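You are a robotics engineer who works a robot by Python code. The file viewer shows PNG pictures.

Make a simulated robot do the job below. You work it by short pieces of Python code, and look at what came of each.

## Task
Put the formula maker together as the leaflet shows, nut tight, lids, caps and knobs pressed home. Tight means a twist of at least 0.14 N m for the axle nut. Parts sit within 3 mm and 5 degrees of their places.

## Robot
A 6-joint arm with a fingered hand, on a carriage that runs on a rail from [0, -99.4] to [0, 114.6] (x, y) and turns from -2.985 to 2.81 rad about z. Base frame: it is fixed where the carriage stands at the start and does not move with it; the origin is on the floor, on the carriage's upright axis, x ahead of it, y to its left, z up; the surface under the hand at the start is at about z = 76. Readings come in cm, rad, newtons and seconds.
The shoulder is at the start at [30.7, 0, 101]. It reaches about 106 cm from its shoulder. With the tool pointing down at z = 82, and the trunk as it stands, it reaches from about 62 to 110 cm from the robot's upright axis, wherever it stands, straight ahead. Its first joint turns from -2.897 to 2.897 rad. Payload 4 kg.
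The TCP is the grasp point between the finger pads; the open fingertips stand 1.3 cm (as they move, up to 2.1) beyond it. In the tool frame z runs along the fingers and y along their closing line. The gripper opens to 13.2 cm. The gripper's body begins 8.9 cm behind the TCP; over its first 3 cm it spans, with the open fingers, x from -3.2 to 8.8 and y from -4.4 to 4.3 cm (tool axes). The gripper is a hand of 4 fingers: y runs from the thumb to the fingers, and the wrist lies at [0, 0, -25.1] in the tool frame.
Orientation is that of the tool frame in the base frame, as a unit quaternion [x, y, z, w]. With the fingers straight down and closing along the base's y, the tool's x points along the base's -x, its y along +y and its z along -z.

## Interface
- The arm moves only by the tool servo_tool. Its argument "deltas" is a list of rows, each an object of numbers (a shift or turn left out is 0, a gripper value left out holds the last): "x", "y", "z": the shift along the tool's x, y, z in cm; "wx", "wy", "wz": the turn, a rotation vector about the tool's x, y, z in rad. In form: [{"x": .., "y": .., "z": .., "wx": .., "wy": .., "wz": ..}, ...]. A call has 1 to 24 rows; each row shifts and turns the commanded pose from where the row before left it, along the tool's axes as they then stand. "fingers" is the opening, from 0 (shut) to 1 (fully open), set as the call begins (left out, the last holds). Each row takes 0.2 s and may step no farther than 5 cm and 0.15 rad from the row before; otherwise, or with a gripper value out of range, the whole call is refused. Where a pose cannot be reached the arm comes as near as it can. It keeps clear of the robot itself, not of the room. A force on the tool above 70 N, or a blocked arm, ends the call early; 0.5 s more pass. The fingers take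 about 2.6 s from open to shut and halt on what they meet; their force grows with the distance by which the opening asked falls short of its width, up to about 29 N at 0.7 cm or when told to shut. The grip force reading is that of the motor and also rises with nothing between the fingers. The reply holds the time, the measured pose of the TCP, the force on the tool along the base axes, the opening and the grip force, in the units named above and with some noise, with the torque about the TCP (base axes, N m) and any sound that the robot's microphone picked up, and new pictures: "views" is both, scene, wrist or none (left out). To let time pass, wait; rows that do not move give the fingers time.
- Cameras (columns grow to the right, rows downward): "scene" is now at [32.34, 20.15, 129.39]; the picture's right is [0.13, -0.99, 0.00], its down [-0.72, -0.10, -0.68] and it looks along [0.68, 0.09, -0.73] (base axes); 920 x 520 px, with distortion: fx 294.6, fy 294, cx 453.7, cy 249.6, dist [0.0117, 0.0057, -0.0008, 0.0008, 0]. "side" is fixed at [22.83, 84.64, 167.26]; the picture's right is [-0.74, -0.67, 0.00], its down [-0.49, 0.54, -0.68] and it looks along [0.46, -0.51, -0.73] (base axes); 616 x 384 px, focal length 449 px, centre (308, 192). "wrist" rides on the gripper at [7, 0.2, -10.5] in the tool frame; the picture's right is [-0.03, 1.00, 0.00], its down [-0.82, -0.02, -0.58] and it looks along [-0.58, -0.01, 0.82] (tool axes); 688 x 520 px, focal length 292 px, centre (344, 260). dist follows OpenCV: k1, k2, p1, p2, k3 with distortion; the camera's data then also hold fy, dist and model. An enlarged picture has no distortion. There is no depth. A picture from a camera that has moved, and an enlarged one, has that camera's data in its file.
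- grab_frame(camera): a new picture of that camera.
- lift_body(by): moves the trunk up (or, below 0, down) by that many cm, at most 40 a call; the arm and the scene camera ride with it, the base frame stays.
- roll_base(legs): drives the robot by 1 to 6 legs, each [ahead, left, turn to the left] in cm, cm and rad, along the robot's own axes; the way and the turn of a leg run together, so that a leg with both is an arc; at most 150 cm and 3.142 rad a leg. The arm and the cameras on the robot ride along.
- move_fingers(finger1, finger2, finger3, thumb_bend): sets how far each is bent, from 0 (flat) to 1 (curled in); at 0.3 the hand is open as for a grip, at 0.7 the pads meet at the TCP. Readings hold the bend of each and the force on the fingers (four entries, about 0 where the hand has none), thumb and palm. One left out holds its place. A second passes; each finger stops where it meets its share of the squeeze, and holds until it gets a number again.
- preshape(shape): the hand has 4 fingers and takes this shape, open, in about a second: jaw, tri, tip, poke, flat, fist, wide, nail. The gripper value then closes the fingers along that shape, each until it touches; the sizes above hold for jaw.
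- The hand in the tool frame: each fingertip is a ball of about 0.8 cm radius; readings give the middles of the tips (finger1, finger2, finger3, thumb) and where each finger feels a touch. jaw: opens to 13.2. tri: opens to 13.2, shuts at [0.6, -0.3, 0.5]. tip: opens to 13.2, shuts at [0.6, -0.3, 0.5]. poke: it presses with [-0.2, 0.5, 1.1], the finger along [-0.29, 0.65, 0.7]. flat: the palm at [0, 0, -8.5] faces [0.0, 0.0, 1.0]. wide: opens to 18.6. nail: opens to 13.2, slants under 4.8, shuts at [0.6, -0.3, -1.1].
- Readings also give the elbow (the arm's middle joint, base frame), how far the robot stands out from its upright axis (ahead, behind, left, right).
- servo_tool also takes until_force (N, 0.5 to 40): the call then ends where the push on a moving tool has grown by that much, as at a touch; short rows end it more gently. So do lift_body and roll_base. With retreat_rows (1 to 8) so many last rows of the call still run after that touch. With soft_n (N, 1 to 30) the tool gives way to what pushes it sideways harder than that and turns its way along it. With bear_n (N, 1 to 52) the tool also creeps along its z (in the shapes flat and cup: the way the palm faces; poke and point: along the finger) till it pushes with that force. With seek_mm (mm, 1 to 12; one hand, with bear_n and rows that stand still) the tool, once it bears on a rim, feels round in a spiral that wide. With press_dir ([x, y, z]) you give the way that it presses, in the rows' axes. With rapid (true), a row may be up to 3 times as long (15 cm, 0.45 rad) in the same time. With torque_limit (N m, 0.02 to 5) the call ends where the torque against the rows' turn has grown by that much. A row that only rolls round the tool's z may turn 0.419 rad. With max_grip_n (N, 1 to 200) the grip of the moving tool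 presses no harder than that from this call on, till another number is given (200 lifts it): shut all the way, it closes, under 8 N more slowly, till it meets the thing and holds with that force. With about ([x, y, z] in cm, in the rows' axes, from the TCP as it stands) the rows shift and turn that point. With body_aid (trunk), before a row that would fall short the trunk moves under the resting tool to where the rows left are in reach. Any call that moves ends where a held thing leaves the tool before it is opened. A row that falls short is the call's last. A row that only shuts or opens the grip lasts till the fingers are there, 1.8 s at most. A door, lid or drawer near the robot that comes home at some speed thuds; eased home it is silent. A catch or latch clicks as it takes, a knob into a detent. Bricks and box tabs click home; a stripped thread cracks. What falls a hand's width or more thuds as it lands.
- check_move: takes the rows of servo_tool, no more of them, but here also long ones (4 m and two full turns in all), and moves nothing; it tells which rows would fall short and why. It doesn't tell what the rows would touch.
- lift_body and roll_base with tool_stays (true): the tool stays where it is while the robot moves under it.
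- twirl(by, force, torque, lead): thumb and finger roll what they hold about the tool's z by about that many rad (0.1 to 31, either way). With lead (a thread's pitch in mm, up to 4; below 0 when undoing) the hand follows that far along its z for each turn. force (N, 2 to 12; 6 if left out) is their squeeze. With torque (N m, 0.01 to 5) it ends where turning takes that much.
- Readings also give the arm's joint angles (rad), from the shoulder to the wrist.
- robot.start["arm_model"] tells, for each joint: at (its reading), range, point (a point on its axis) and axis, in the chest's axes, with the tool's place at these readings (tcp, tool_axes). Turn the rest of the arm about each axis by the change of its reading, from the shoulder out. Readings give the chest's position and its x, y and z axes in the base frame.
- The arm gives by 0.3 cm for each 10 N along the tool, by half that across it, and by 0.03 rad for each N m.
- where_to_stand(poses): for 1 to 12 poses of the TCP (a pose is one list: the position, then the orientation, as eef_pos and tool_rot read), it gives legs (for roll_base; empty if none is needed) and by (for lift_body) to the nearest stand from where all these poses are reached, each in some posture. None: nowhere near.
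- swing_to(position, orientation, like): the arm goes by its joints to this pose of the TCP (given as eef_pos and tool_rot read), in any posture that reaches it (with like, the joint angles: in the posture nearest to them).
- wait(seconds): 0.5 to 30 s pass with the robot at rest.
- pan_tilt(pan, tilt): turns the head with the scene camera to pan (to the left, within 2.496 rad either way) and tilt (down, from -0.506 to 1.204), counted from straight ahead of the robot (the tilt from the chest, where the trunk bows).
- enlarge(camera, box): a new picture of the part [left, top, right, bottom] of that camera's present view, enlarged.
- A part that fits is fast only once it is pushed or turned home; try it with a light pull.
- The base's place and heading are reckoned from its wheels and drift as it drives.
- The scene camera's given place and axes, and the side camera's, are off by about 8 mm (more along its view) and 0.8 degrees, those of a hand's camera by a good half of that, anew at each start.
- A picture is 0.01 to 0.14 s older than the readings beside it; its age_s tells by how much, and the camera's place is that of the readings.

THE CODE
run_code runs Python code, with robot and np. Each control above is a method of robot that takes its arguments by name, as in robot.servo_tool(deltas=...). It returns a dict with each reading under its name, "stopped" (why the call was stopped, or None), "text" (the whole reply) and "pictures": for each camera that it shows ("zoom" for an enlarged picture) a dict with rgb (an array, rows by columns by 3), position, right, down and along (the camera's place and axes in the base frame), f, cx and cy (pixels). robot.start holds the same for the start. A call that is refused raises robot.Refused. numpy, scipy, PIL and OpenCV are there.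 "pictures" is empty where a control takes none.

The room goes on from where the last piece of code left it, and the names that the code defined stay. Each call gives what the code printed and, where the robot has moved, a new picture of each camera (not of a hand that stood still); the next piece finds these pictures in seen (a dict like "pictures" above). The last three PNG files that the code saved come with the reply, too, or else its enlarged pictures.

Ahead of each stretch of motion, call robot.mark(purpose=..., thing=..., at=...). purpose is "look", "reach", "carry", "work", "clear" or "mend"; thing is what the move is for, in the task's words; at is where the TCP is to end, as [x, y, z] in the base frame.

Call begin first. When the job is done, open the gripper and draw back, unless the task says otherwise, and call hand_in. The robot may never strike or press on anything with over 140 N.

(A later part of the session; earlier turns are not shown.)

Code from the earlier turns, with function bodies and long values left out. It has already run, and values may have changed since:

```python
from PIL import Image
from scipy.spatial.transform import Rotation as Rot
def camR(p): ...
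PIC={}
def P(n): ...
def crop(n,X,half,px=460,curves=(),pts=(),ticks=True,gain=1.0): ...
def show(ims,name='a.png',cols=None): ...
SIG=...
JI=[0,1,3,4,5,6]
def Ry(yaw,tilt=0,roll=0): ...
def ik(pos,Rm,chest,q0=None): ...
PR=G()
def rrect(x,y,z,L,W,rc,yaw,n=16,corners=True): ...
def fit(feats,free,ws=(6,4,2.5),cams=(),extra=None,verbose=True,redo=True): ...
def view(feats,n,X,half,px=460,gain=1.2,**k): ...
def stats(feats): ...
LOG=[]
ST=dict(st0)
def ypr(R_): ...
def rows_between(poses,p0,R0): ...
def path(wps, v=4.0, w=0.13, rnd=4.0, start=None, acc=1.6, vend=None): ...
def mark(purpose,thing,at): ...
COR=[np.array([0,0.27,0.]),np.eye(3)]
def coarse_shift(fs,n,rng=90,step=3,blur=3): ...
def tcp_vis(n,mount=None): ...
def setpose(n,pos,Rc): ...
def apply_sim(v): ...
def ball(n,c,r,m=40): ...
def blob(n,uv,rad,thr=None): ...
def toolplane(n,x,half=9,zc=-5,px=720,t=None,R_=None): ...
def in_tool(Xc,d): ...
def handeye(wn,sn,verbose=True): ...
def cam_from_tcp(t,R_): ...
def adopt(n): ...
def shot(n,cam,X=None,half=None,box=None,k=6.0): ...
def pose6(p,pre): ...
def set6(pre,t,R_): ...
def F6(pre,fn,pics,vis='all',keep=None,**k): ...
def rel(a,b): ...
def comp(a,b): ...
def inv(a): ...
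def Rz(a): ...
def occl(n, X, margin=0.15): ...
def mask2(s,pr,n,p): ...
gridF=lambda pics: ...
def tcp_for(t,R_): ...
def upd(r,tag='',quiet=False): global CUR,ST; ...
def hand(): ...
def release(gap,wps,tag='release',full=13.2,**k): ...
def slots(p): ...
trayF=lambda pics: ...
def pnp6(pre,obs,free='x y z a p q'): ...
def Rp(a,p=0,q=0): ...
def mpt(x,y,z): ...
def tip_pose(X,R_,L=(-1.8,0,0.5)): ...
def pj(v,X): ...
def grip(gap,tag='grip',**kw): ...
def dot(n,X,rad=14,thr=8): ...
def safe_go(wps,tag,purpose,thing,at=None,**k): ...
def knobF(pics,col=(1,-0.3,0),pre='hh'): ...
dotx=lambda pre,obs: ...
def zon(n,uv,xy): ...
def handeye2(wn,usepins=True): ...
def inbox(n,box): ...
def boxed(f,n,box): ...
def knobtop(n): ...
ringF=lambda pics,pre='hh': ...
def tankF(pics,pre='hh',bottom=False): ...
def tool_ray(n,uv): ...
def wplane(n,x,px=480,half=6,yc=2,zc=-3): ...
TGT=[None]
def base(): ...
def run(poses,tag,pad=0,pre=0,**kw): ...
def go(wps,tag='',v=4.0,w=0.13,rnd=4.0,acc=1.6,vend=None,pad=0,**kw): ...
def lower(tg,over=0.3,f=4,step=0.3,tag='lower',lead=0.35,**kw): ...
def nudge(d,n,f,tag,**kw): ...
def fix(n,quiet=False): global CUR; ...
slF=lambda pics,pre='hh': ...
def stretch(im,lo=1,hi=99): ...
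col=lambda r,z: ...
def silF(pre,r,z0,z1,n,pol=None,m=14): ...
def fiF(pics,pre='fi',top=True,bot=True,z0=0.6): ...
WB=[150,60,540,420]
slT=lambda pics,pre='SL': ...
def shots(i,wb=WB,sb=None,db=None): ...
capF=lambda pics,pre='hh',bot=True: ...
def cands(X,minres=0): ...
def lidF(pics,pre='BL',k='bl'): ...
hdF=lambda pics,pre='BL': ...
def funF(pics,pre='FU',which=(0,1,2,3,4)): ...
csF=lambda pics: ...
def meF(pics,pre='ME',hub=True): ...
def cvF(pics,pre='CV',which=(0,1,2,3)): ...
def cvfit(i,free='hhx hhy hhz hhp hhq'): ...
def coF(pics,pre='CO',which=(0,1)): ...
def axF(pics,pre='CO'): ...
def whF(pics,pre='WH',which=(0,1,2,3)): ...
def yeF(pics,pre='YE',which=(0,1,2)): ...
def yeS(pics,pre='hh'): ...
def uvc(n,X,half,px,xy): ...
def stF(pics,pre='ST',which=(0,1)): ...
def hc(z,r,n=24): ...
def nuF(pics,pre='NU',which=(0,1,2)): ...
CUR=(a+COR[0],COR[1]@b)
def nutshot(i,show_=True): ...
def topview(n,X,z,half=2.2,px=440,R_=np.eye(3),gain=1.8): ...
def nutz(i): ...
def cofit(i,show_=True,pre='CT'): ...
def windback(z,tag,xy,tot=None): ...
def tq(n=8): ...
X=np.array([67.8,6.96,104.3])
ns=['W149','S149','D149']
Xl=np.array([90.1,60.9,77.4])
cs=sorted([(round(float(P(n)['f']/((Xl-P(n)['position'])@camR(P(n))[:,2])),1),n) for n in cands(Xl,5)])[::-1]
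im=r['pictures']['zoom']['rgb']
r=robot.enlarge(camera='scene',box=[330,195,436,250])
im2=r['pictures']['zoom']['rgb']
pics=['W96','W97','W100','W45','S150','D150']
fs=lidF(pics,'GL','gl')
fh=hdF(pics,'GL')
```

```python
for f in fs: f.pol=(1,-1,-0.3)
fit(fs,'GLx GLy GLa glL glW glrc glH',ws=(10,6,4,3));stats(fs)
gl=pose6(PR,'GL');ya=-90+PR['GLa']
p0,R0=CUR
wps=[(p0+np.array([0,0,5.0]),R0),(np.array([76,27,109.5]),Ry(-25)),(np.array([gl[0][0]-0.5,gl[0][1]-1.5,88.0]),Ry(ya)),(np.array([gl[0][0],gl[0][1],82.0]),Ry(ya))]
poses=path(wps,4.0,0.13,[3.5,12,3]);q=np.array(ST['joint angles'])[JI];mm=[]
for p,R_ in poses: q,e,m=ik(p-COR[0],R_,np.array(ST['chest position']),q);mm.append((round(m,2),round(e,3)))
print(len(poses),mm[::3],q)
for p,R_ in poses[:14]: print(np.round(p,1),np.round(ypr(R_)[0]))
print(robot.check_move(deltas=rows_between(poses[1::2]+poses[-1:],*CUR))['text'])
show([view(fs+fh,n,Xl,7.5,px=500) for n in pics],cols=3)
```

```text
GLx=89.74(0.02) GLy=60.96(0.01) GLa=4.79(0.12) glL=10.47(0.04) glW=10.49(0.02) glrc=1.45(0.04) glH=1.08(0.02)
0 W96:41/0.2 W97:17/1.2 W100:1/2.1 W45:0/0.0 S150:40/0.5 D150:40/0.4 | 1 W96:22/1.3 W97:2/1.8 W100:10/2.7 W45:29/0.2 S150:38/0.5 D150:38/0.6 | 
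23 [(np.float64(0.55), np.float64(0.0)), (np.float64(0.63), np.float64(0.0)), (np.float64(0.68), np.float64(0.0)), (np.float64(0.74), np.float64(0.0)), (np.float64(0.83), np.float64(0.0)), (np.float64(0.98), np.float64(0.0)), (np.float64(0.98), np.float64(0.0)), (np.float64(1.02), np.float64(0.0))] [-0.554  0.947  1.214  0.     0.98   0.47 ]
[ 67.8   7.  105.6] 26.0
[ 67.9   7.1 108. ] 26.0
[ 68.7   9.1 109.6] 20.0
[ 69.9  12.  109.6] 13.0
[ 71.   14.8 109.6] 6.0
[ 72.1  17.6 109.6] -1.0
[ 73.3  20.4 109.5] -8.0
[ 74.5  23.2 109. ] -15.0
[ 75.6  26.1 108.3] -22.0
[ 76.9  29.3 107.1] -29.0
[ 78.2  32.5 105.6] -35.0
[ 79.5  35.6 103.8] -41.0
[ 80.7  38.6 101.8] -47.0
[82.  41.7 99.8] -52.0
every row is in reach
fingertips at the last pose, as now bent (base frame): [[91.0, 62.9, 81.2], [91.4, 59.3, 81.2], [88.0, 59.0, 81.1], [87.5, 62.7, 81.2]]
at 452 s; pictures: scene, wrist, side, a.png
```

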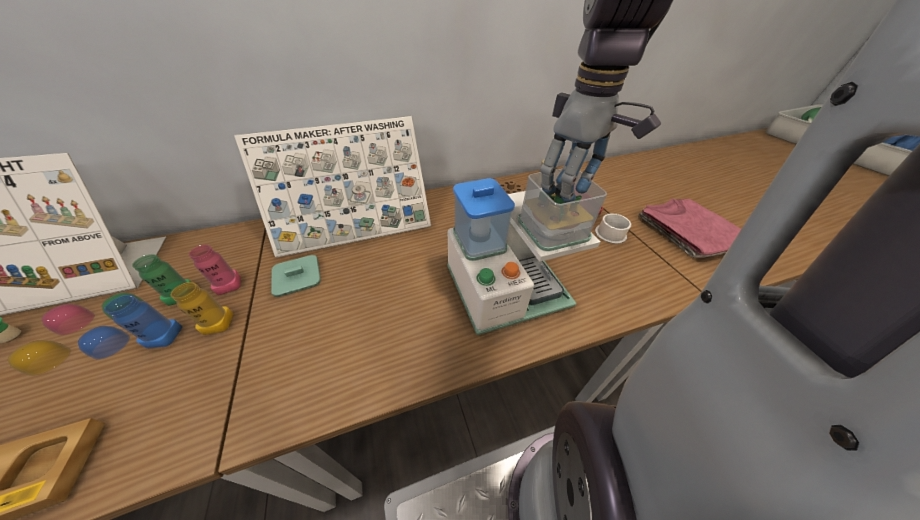

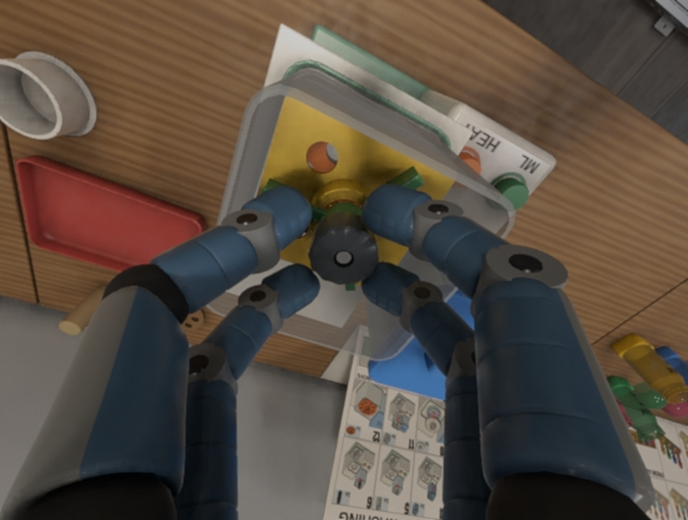

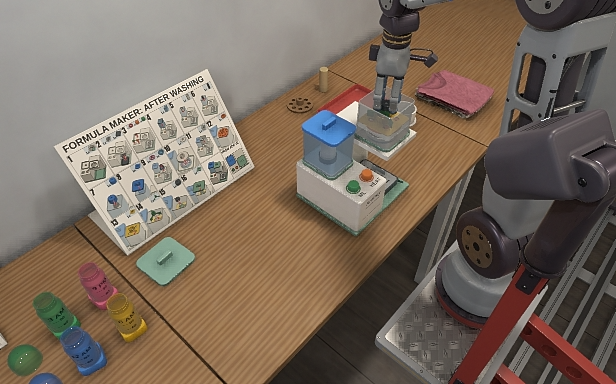

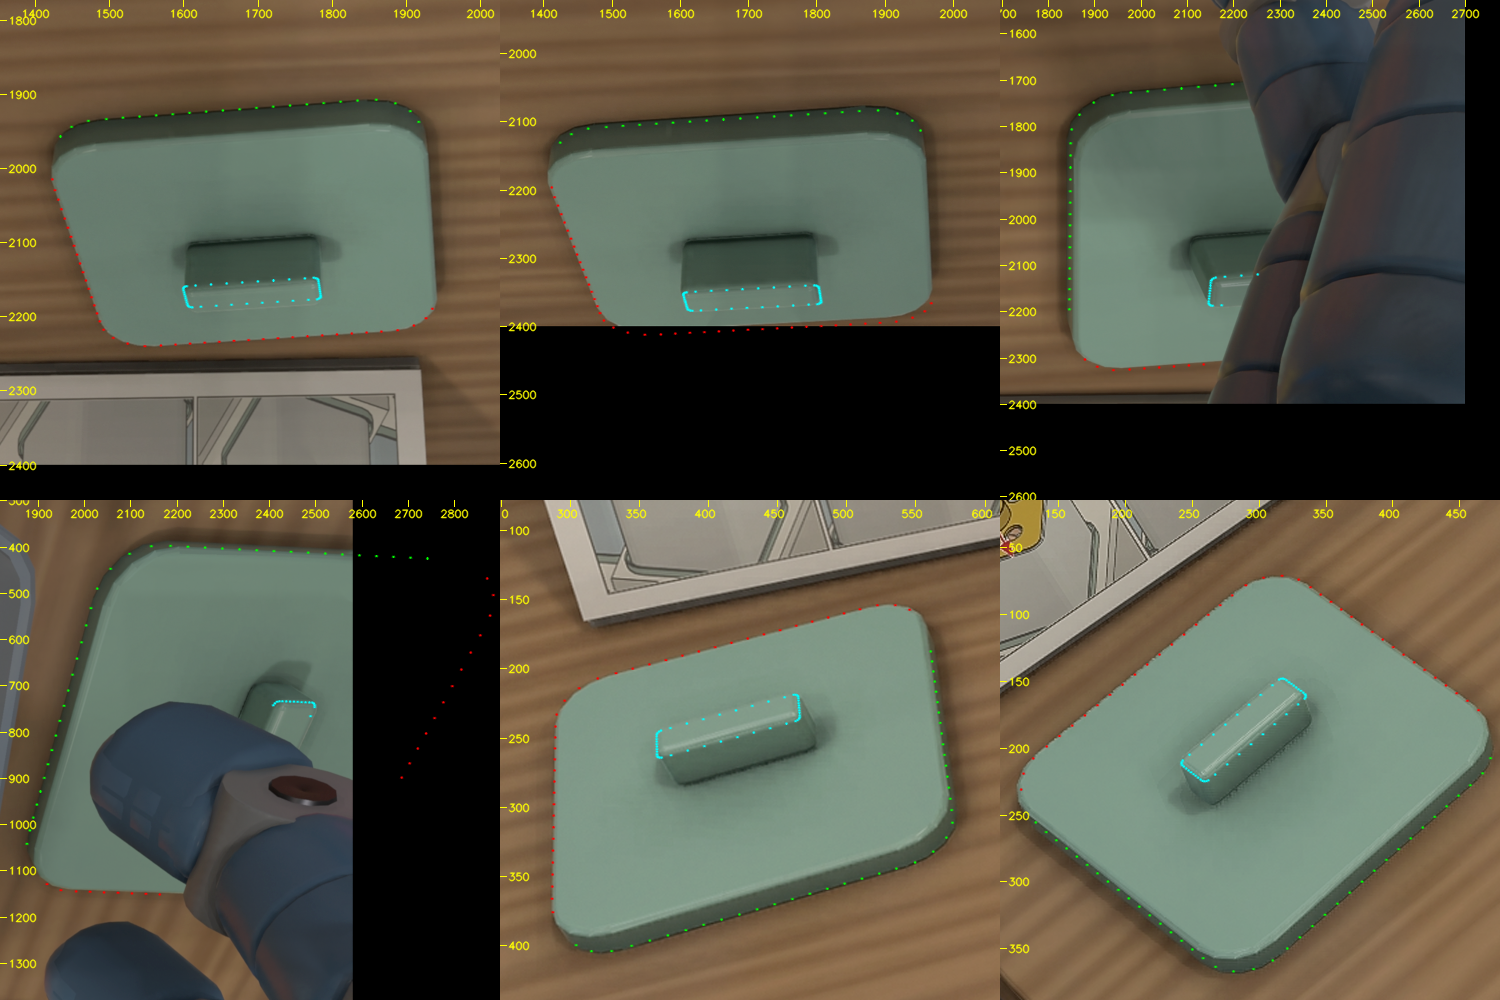

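```python
TGT[0]=None
wps=[(p0+np.array([0,0,5.0]),R0),(np.array([76,27,109.5]),Ry(-25)),(np.array([89.3,59.5,88.0]),Ry(ya)),(np.array([89.82,60.93,81.6]),Ry(ya))]
r=safe_go(wps,'to lid','reach','green lid',at=[89.8,60.9,78.9],rnd=[3.5,12,3],fingers=2.4/13.2);hand()
shots(151,WB,[250,215,350,310],[120,205,215,300])
pics=['W151','S151','D151']
fs=lidF(pics,'GL','gl')
for f in fs: f.pol=(1,-1,-0.3)
fh=hdF(pics,'GL')
show([view(fs+fh,n,Xl,7.5,px=560) for n in pics],cols=3)
```

```text
rows 23 margin 0.55
[to lid] t=456.8 tcp=[89.43 61.03 81.56] ypr=[-85.    0.    0.2] rd=[ 0.06 -0.13 -0.26] F=[0.4, 0.2, -1.2] T=[0.01, 0.0, 0.01] gap=2.43 grip=0.0 stop=None 
   err [-0.39  0.1  -0.04]
   tips [[1.72, 2.04, 0.44], [-1.81, 2.03, 0.5], [-1.81, -1.9, 0.64], [1.87, -2.0, 0.46]] bend [0.63, 0.63, 0.63, 0.62] ff [0.0, 0.0, 0.0, 0.0, 0.0, 0.0]
at 457 s; pictures: scene, wrist, side, a.png
```

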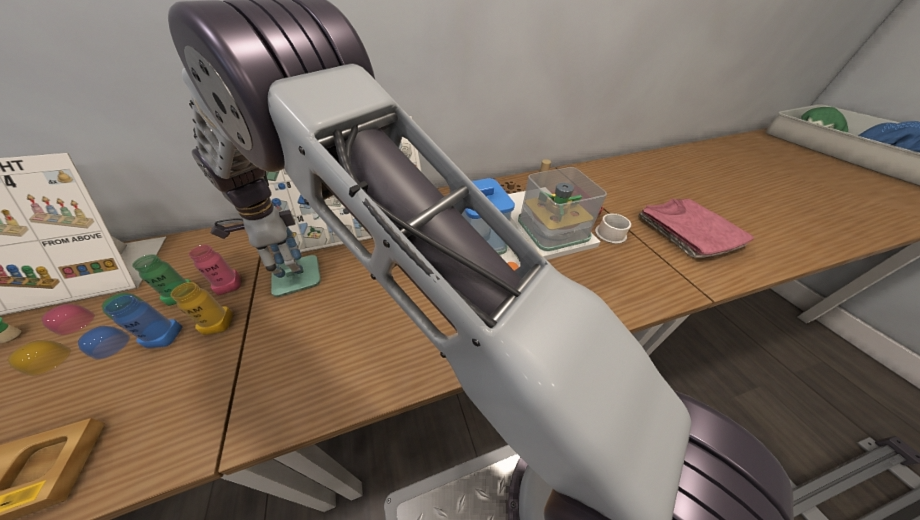

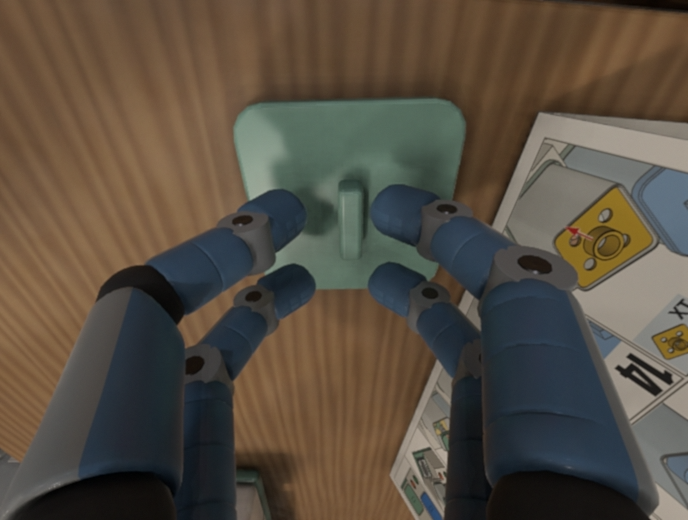

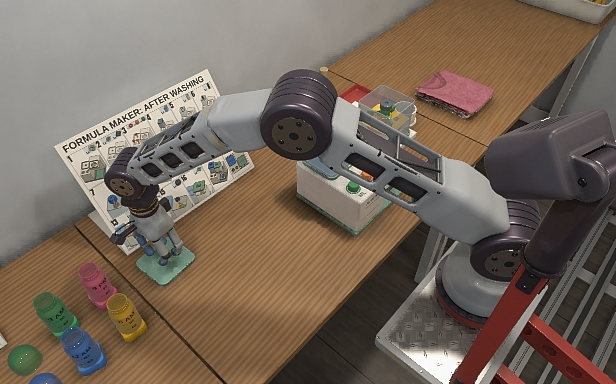

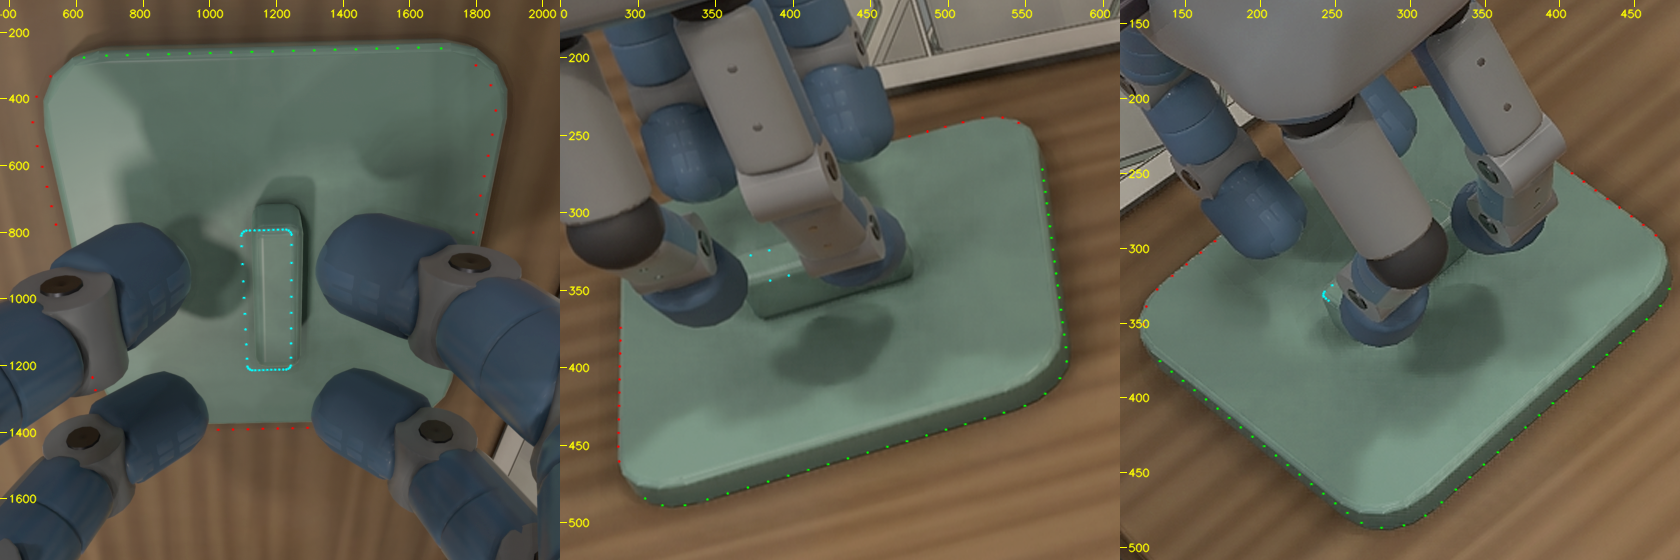

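```python
set6('G2',gl[0]+np.array([0.3,0.1,0]),gl[1])
fw=lidF(['W151'],'G2','gl')
for f in fw: f.pol=(1,-1,-0.3)
fit(fw,'G2x G2y G2a',ws=(20,10,5,3));stats(fw)
fit(fw,'G2x G2y G2z G2a',ws=(5,3));stats(fw)
fh=hdF(['W151'],'G2')
g2=pose6(PR,'G2');print(rel(CUR,g2)[0],CUR[0],ypr(CUR[1]))
show([view(fw+fh,'W151',Xl,7,px=800),view(fw+fh,'W151',g2[0]+[0,0,2],3,px=800,gain=1.0)])
print([ (l['tag'],l['eef_pos'],l['finger_gap'],l['fingertips'],l['finger forces']) for l in LOG if 'lid' in l['tag']][:10])
```

```text
G2x=89.97(0.01) G2y=61.08(0.00) G2a=4.64(0.08)
0 W151:15/0.5 | 1 W151:18/0.1 | 
G2x=89.98(0.01) G2y=61.08(0.00) G2z=76.48(0.01) G2a=4.64(0.09)
0 W151:15/0.1 | 1 W151:18/0.1 | 
[0.005 0.523 5.084] [89.434 61.026 81.563] [-85.036   0.026   0.244]
[('to lid', [83.06, 32.22, 82.15], 3.7, [[1.81, 2.58, 0.58], [-1.81, 2.63, 0.61], [-1.79, -2.6, 0.47], [1.77, -2.6, 0.41]], [0.0, 0.0, 0.1, 0.0, 0.0, 0.0]), ('to lid', [89.45, 60.85, 81.34], 2.43, [[1.72, 2.04, 0.44], [-1.81, 2.03, 0.5], [-1.81, -1.9, 0.64], [1.87, -2.0, 0.46]], [0.0, 0.0, 0.0, 0.0, 0.0, 0.0])]
at 457 s; pictures: a.png
```

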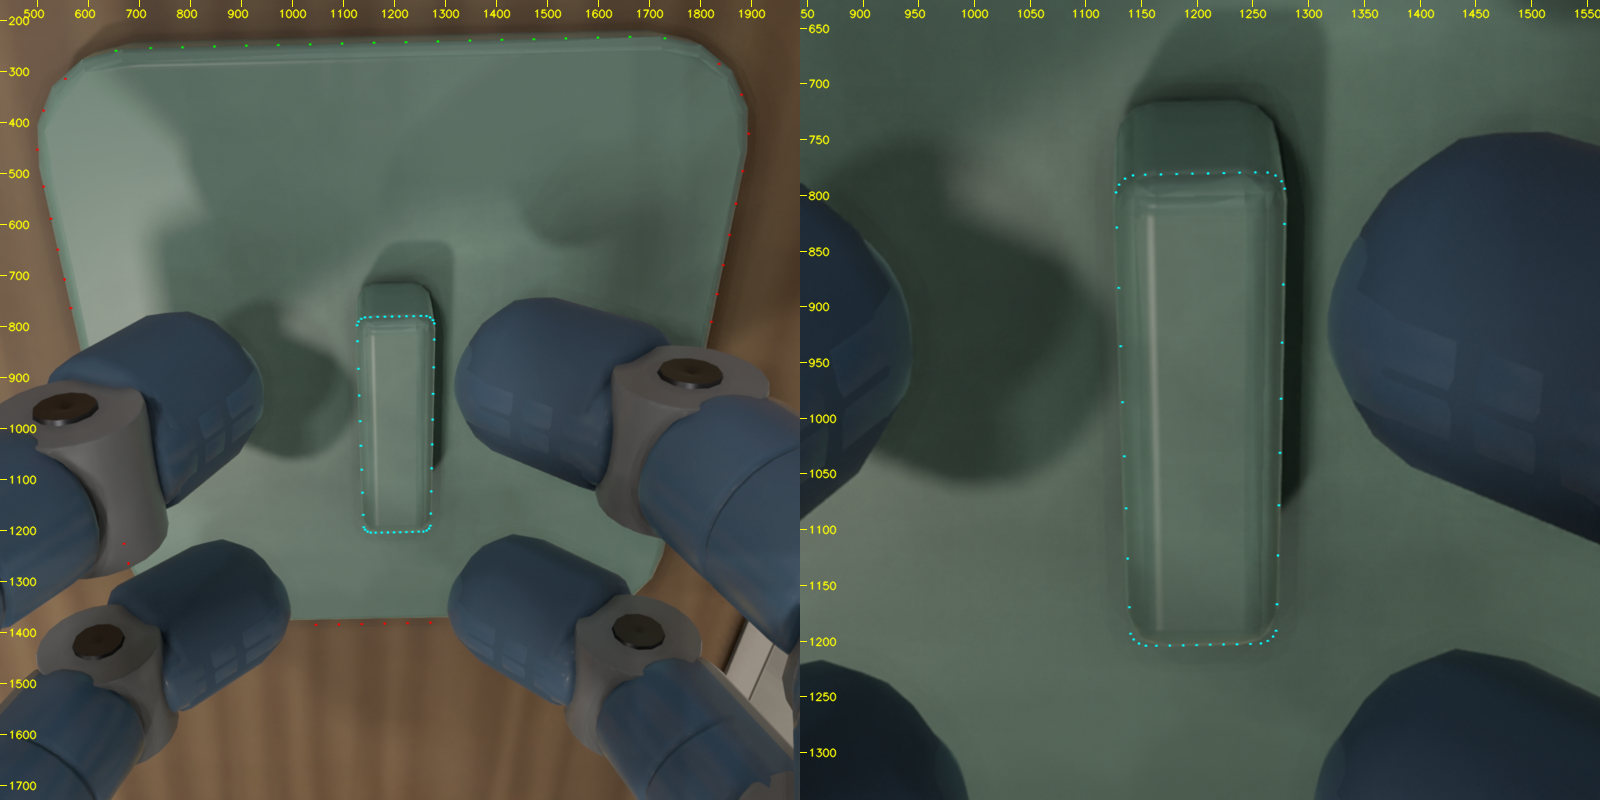

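```python
i0=[i for i,l in enumerate(LOG) if l['tag']=='to lid'][0]
for l in LOG[i0:i0+14]: print(l['tag'],l['eef_pos'],l['contact_force'],l['finger_gap'],l['grip_force'],l['finger forces'])
tg=(np.array([89.98,61.08,78.92]),Ry(-85.4))
mark('reach','green lid',tg[0])
r=lower(tg,over=0.0,f=3,step=0.45,tag='down',lead=0.45);hand()
shots(152,WB)
set6('G2',*g2);fw=lidF(['W152'],'G2','gl')
for f in fw: f.pol=(1,-1,-0.3)
fit(fw,'G2x G2y G2a',ws=(12,6,3));stats(fw)
print(rel(CUR,pose6(PR,'G2'))[0])
show([view(fw+hdF(['W152'],'G2'),'W152',Xl,7,px=800)])
```

```text
to lid [83.06, 32.22, 82.15] [-0.3, -0.5, -0.2] 3.7 0.1 [0.0, 0.0, 0.1, 0.0, 0.0, 0.0]
down [83.24, 32.32, 78.52] [0.2, 0.3, 0.1] 2.4 0.1 [0.0, 0.1, 0.1, 0.1, 0.0, 0.1]
grip [83.24, 32.31, 78.53] [-0.6, -0.6, 0.3] 0.98 15.8 [13.1, 12.9, 12.7, 0.0, 13.1, 0.0]
carry [75.35, 19.07, 103.47] [0.2, -0.1, 0.6] 0.99 15.8 [13.1, 13.1, 13.1, 0.0, 13.3, 0.0]
press [75.35, 19.09, 101.9] [-1.5, 0.0, 13.2] 1.1 15.7 [15.8, 14.3, 15.4, 0.1, 16.9, 0.1]
press2 [75.32, 19.2, 101.85] [-3.1, 0.2, 23.7] 1.18 16.3 [15.6, 17.6, 17.0, 0.1, 22.2, 0.0]
ease [75.31, 19.07, 101.85] [-1.1, 0.3, 3.4] 1.16 16.1 [14.1, 15.3, 15.4, 0.0, 14.3, 0.1]
open [75.2, 19.07, 101.98] [-0.3, 0.2, 1.9] 2.51 0.1 [0.1, 0.3, 0.4, 0.0, 1.0, 0.0]
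to funnel [68.34, -7.92, 85.48] [-0.7, -0.4, 0.3] 7.89 0.1 [0.1, 0.1, 0.1, 0.0, 0.1, 0.0]
down [68.16, -7.81, 81.38] [0.1, 0.5, -0.7] 7.89 0.0 [0.1, 0.0, 0.1, 0.1, 0.0, 0.0]
centre [68.16, -7.82, 81.53] [0.4, -0.4, 0.5] 6.74 0.1 [0.0, 0.0, 0.1, 0.0, 0.1, 0.0]
grip [68.16, -7.82, 81.52] [-0.7, -0.6, 0.4] 5.84 4.2 [6.2, 6.5, 6.4, 0.0, 5.8, 0.0]
carry [67.77, 6.98, 98.5] [0.3, -0.2, -0.4] 5.89 5.4 [4.7, 4.7, 4.9, 0.0, 4.2, 0.0]
in [68.17, 7.03, 96.42] [-0.3, -0.1, -0.2] 5.95 5.3 [3.9, 3.9, 4.7, 0.0, 3.6, 0.0]
[down] t=458.7 tcp=[89.69 61.01 78.88] ypr=[-85.1   0.    0.2] rd=[ 0.17 -0.08 -0.25] F=[0.8, -0.5, 0.3] T=[-0.02, 0.0, -0.01] gap=2.43 grip=0.1 stop=None 
   err [-0.29 -0.07 -0.04]
   tips [[1.72, 2.04, 0.44], [-1.81, 2.03, 0.5], [-1.81, -1.9, 0.64], [1.87, -2.0, 0.46]] bend [0.63, 0.63, 0.63, 0.62] ff [0.0, 0.0, 0.0, 0.0, 0.0, 0.0] 
G2x=89.96(0.01) G2y=61.12(0.00) G2a=4.59(0.07)
0 W152:4/0.1 | 1 W152:16/0.1 | 
[0.083 0.266 2.403]
at 459 s; pictures: scene, wrist, side, a.png
```

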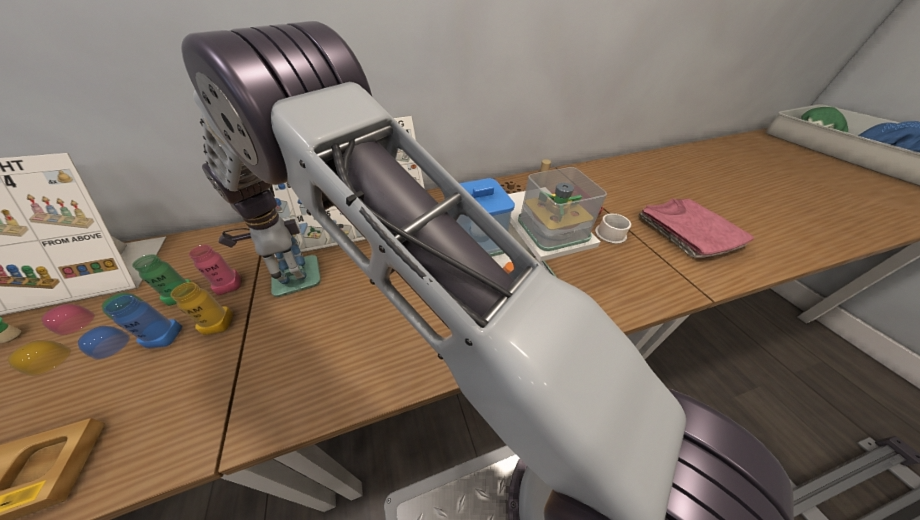

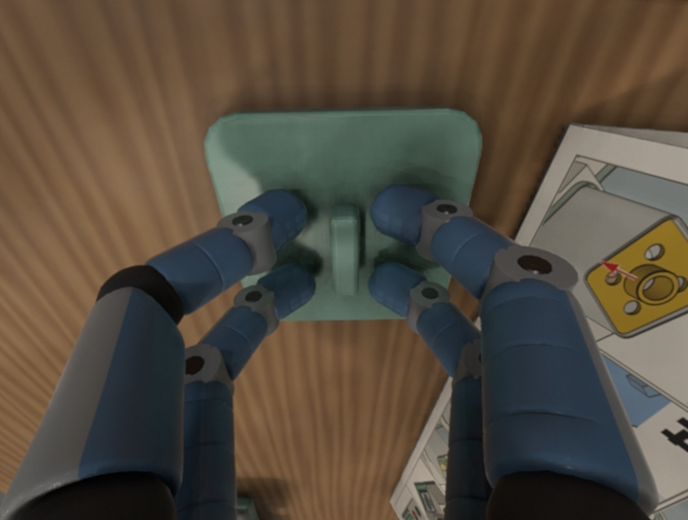

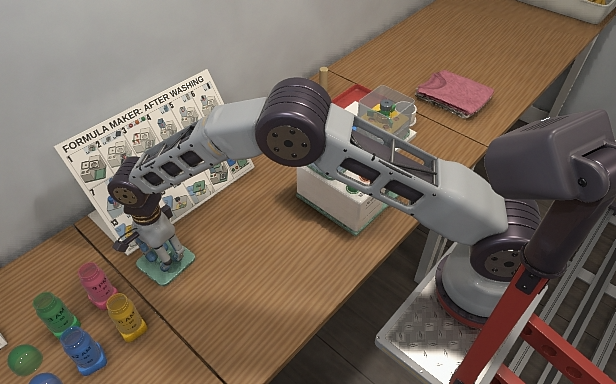

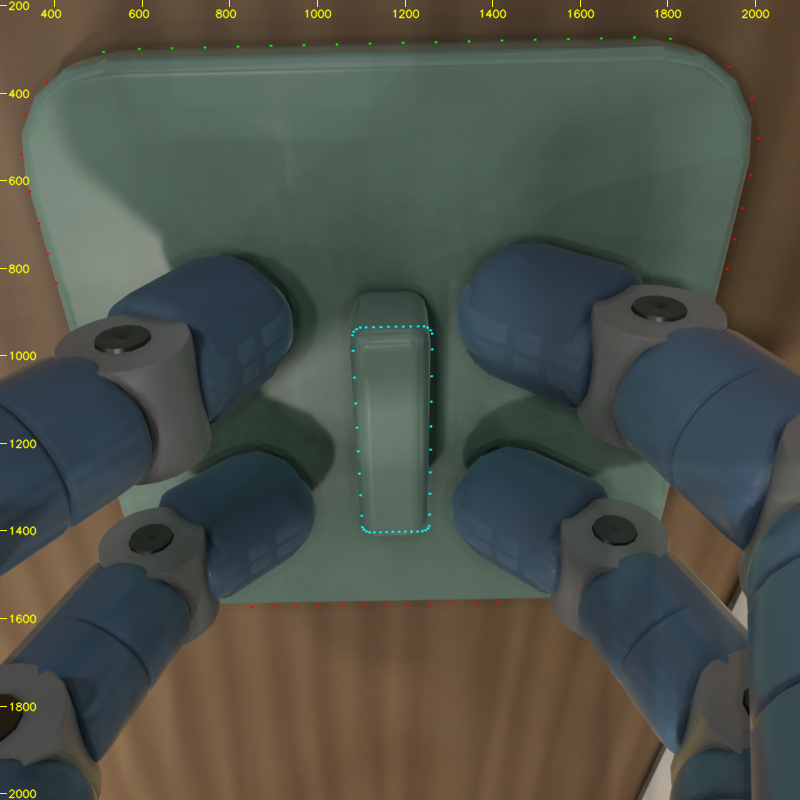

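```python
r=upd(robot.servo_tool(deltas=[{'x':0.04,'y':0.25},{'x':0.0},{'x':0.0},{'x':0.0},{'x':0.0},{'x':0.0}],fingers=0.45/13.2,max_grip_n=16),'grip');hand()
TGT[0]=None
shots(153,WB)
fw=lidF(['W153'],'G2','gl')
for f in fw: f.pol=(1,-1,-0.3)
fit(fw,'G2x G2y G2a',ws=(12,6,3));stats(fw)
HOLD=rel(CUR,pose6(PR,'G2'));print(HOLD[0])
show([view(fw+hdF(['W153'],'G2'),'W153',Xl,7,px=800)])
```

```text
[grip] t=460.2 tcp=[89.91 61.16 78.91] ypr=[-85.   -0.1   0.1] rd=[ 0.23 -0.21 -0.28] F=[0.3, -0.1, -0.5] T=[-0.04, 0.02, -0.04] gap=1.04 grip=11.1 stop=None mean force: [-0.24, 0.07, 0.21]
   tips [[1.77, 0.68, 0.32], [-1.74, 1.1, 0.35], [-1.79, -1.21, 0.54], [1.92, -0.79, 0.29]] bend [0.71, 0.68, 0.68, 0.67] ff [6.7, 9.7, 10.8, 0.1, 7.1, 0.1] [[1.69, 0.2, 0.3], [-1.97, 0.61, 0.37], [-1.78, -0.48, 0.46], [1.58, -1.02, 0.58]]
G2x=89.65(0.06) G2y=61.03(0.01) G2a=11.96(0.08)
0 W153:5/2.8 | 1 W153:17/0.0 | 
[-0.105 -0.278  2.432]
at 460 s; pictures: scene, wrist, side, a.png
```

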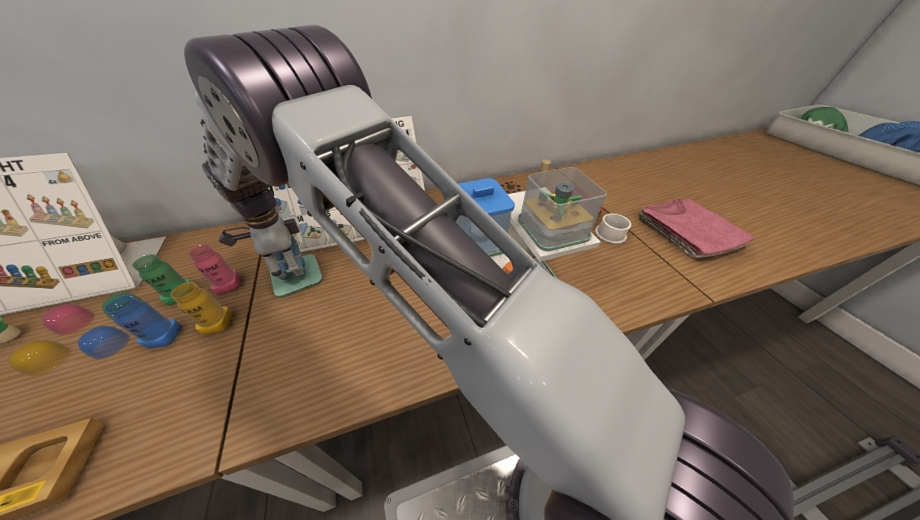

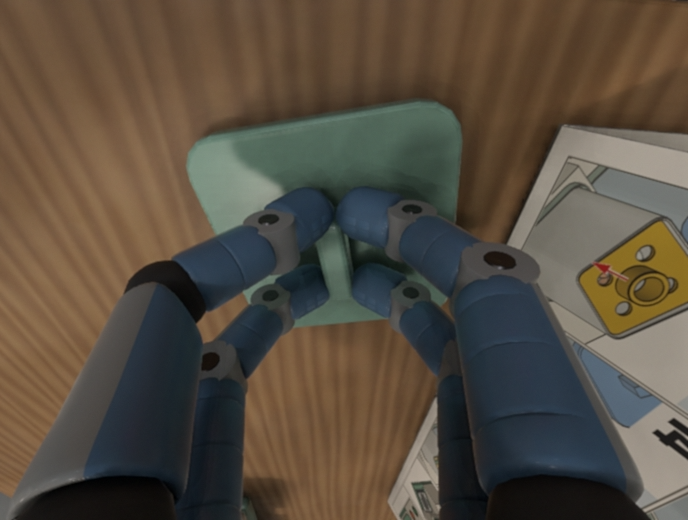

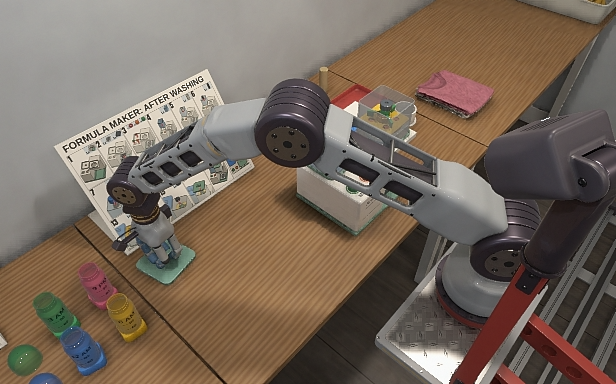

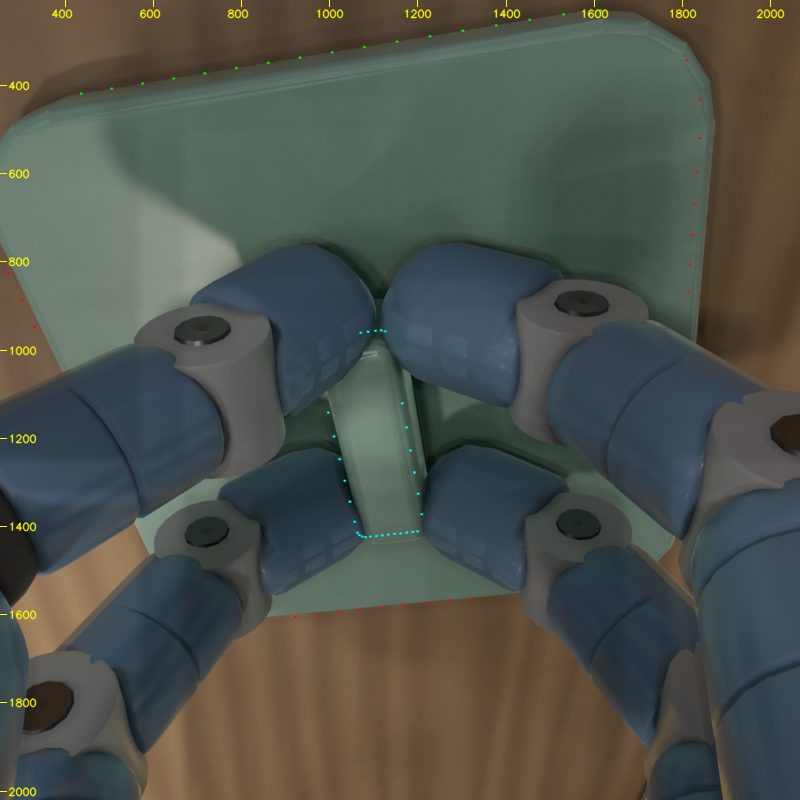

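```python
def lidTop(pics,pre,k='gl'):
    return [F6(pre,lambda p:rrect(0,0,p[k+'H']-0.1,p[k+'L'],p[k+'W'],p[k+'rc'],0,n=30),pics,'far',pol=(1,-1,-0.3)),F6(pre,lambda p:rrect(0,0,0.03,p[k+'L'],p[k+'W'],p[k+'rc'],0,n=30),pics,'near',pol=(1,-1,-0.3))]
shot('S153','scene',box=[250,215,350,310]);shot('D153','side',box=[120,205,215,300]);SIG['D153']=SIG['D47']
PIC['W153']['occ']=False
PR['G2x']+=0.1;PR['G2y']-=0.08
fw=lidTop(['W153'],'G2')
fit(fw,'G2x G2y G2a',ws=(12,6,3));stats(fw)
print(rel(CUR,pose6(PR,'G2'))[0])
set6('G3',*pose6(PR,'G2'));fs=lidTop(['S153','D153'],'G3');fit(fs,'G3x G3y G3a',ws=(12,6,3));stats(fs)
show([view(fw+hdF(['W153'],'G2'),'W153',Xl,7,px=600),view(fs,'S153',Xl,7,px=600),view(fs,'D153',Xl,7,px=600)])
```

```text
G2x=89.74(0.01) G2y=60.92(0.00) G2a=11.94(0.07)
0 W153:12/1.0 | 1 W153:27/0.1 | 
[-0.223 -0.196  2.432]
G3x=89.69(0.01) G3y=60.89(0.01) G3a=11.71(0.23)
0 S153:34/1.9 D153:16/2.2 | 1 S153:59/0.3 D153:67/0.1 |
at 460 s; pictures: a.png
```

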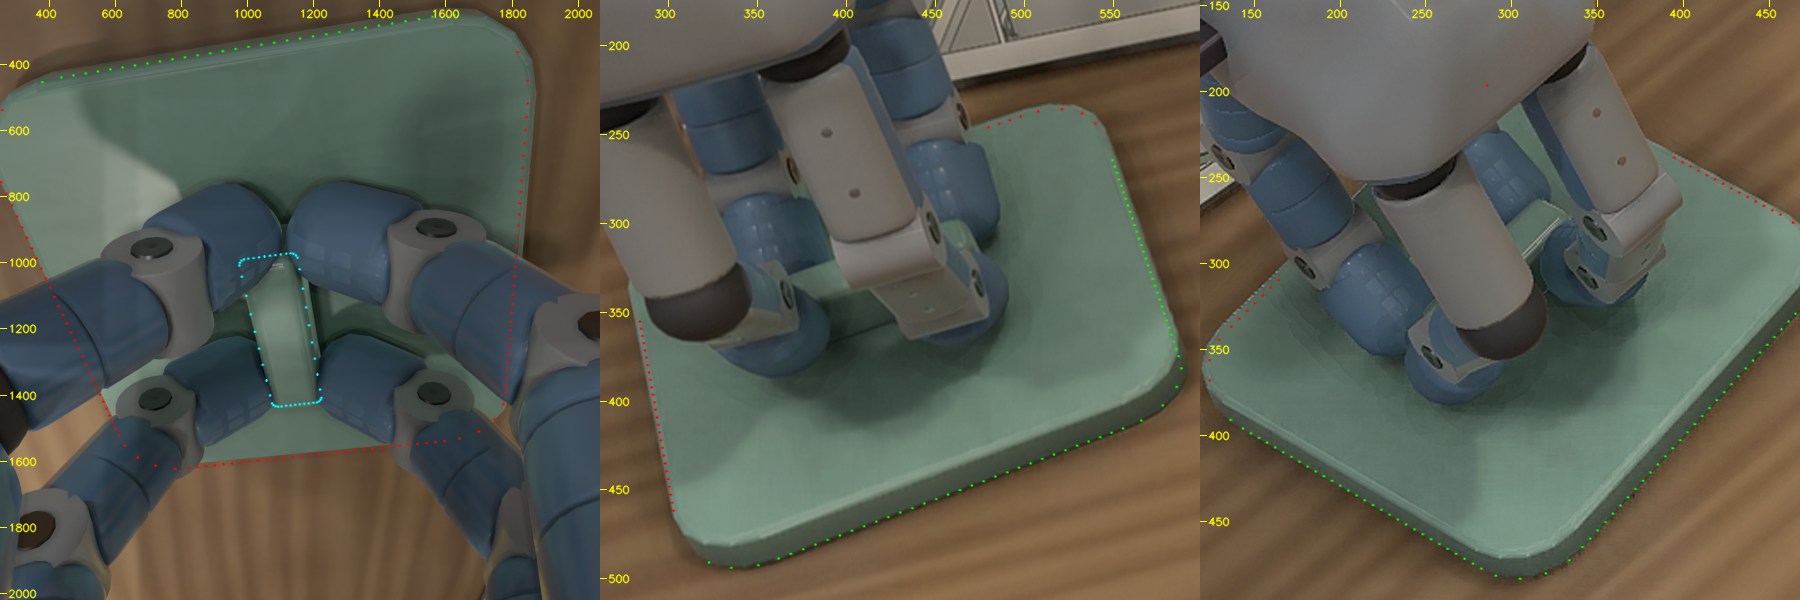

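```python
mark('mend','green lid',[89.75,60.85,78.9])
r=upd(robot.servo_tool(deltas=[{'x':0.0}],fingers=2.2/13.2),'open');hand()
def lidrel(i):
    shots(i,WB);n='W%d'%i
    fw=lidTop([n],'G2');PR['G2p']=PR['G2q']=0;PR['G2z']=76.48
    fit(fw,'G2x G2y G2a',ws=(25,12,6,3));stats(fw)
    h=rel(CUR,pose6(PR,'G2'));print('lid in tool',np.round(h[0],2),'dyaw',PR['G2a']-90-ypr(CUR[1])[0])
    show([view(fw+hdF([n],'G2'),n,Xl,7,px=800)]);return h
h=lidrel(154)
```

```text
[open] t=461.8 tcp=[89.88 61.14 78.85] ypr=[-85.   -0.1   0.1] rd=[ 0.28 -0.19 -0.21] F=[0.4, 0.2, -0.8] T=[0.0, 0.02, 0.0] gap=2.25 grip=0.0 stop=None mean force: [-0.14, -0.19, -0.25]
   tips [[1.84, 1.8, 0.52], [-1.78, 1.75, 0.53], [-1.83, -1.86, 0.53], [1.78, -1.86, 0.45]] bend [0.64, 0.64, 0.64, 0.63] ff [0.1, 0.0, 0.1, 0.0, 0.0, 0.0] 
G2x=89.67(0.01) G2y=60.92(0.01) G2a=12.99(0.14)
0 W154:20/1.0 | 1 W154:7/1.1 | 
lid in tool [-0.2  -0.22  2.37] dyaw 7.964129597651066
at 462 s; pictures: scene, wrist, side, a.png
```

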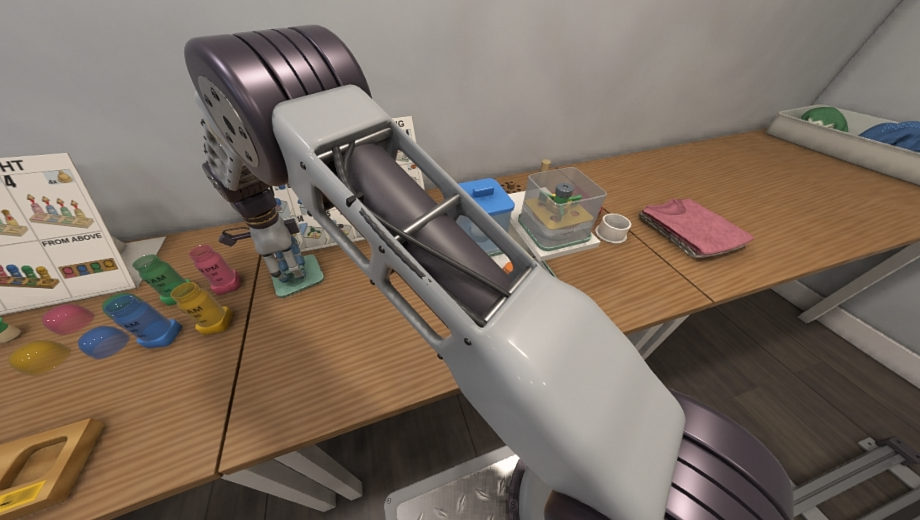

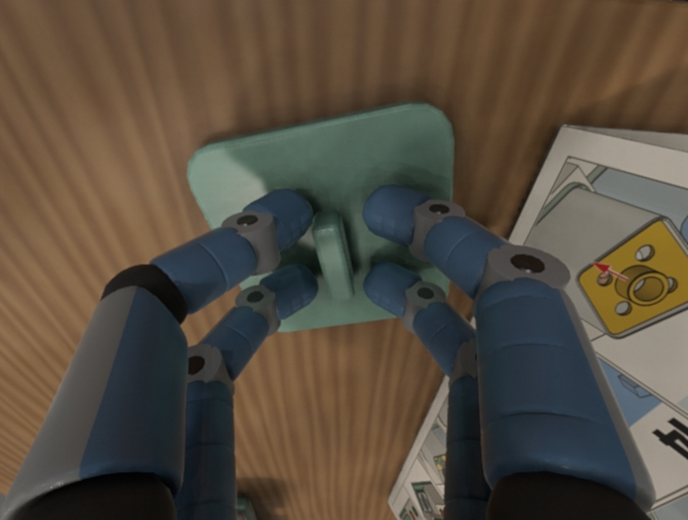

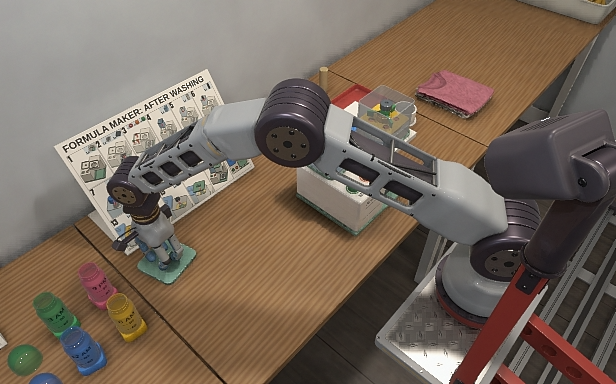

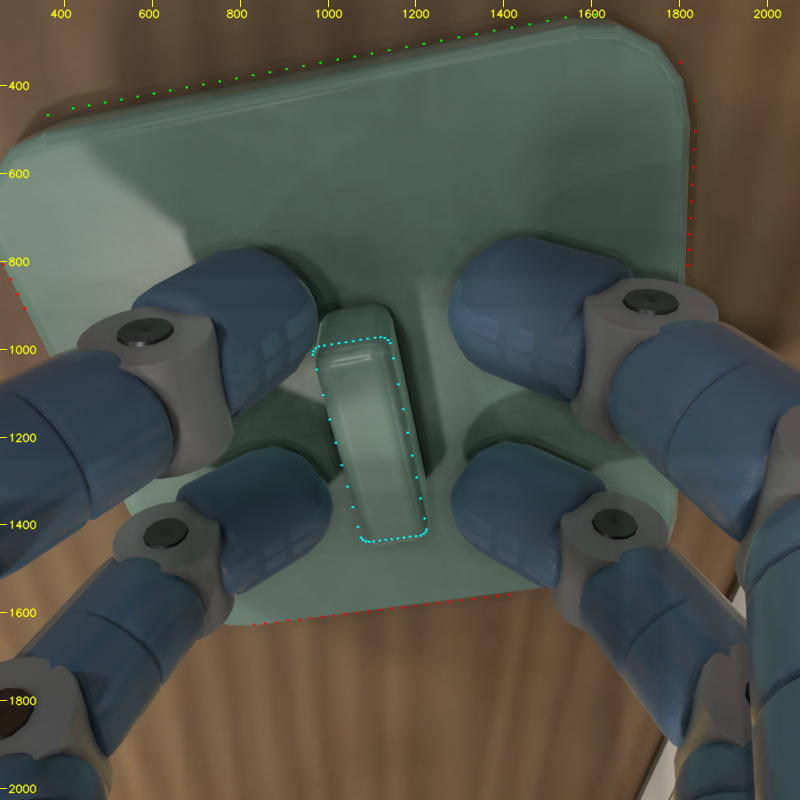

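```python
r=upd(robot.servo_tool(deltas=[{'x':-0.18,'y':-0.1,'wz':-0.072},{'x':-0.18,'y':-0.1,'wz':-0.072}]),'centre');hand()
TGT[0]=None
def lidTop(pics,pre,k='gl'):
    return [F6(pre,lambda p:rrect(0,0,p[k+'H']-0.1,p[k+'L'],p[k+'W'],p[k+'rc'],0,n=30),pics,'far',pol=(1,-1,-0.3)),F6(pre,lambda p:rrect(0,0,0.03,p[k+'L'],p[k+'W'],p[k+'rc'],0,n=30),pics,'near',pol=(1,-1,-0.3))]
PR['G2y']-=0.08
shots(155,WB);n='W155'
fw=lidTop([n],'G2')[:1]+hdF([n],'G2')
fit(fw,'G2x G2y G2a',ws=(12,6,3));stats(fw)
h=rel(CUR,pose6(PR,'G2'));print('lid in tool',np.round(h[0],2),'dyaw',PR['G2a']-90-ypr(CUR[1])[0])
show([view(lidTop([n],'G2')+hdF([n],'G2'),n,Xl,7,px=800),view(hdF([n],'G2'),n,pose6(PR,'G2')[0]+[0,0,2],3,px=800)])
```

```text
[centre] t=462.7 tcp=[89.79 60.84 78.93] ypr=[-77.1   0.    0.3] rd=[ 0.15 -0.16 -0.3 ] F=[0.0, -0.2, 0.3] T=[0.01, -0.02, 0.02] gap=2.22 grip=0.0 stop=None 
   tips [[1.77, 1.85, 0.48], [-1.79, 1.84, 0.5], [-1.79, -1.93, 0.53], [1.82, -1.87, 0.44]] bend [0.63, 0.63, 0.64, 0.63] ff [0.0, 0.0, 0.1, 0.1, 0.1, 0.0] 
G2x=89.71(0.01) G2y=60.87(0.01) G2a=13.70(0.15)
0 W155:23/0.1 | 1 W155:11/0.8 | 
lid in tool [ 0.05 -0.08  2.45] dyaw 0.7679193625242533
at 463 s; pictures: scene, wrist, side, a.png
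```

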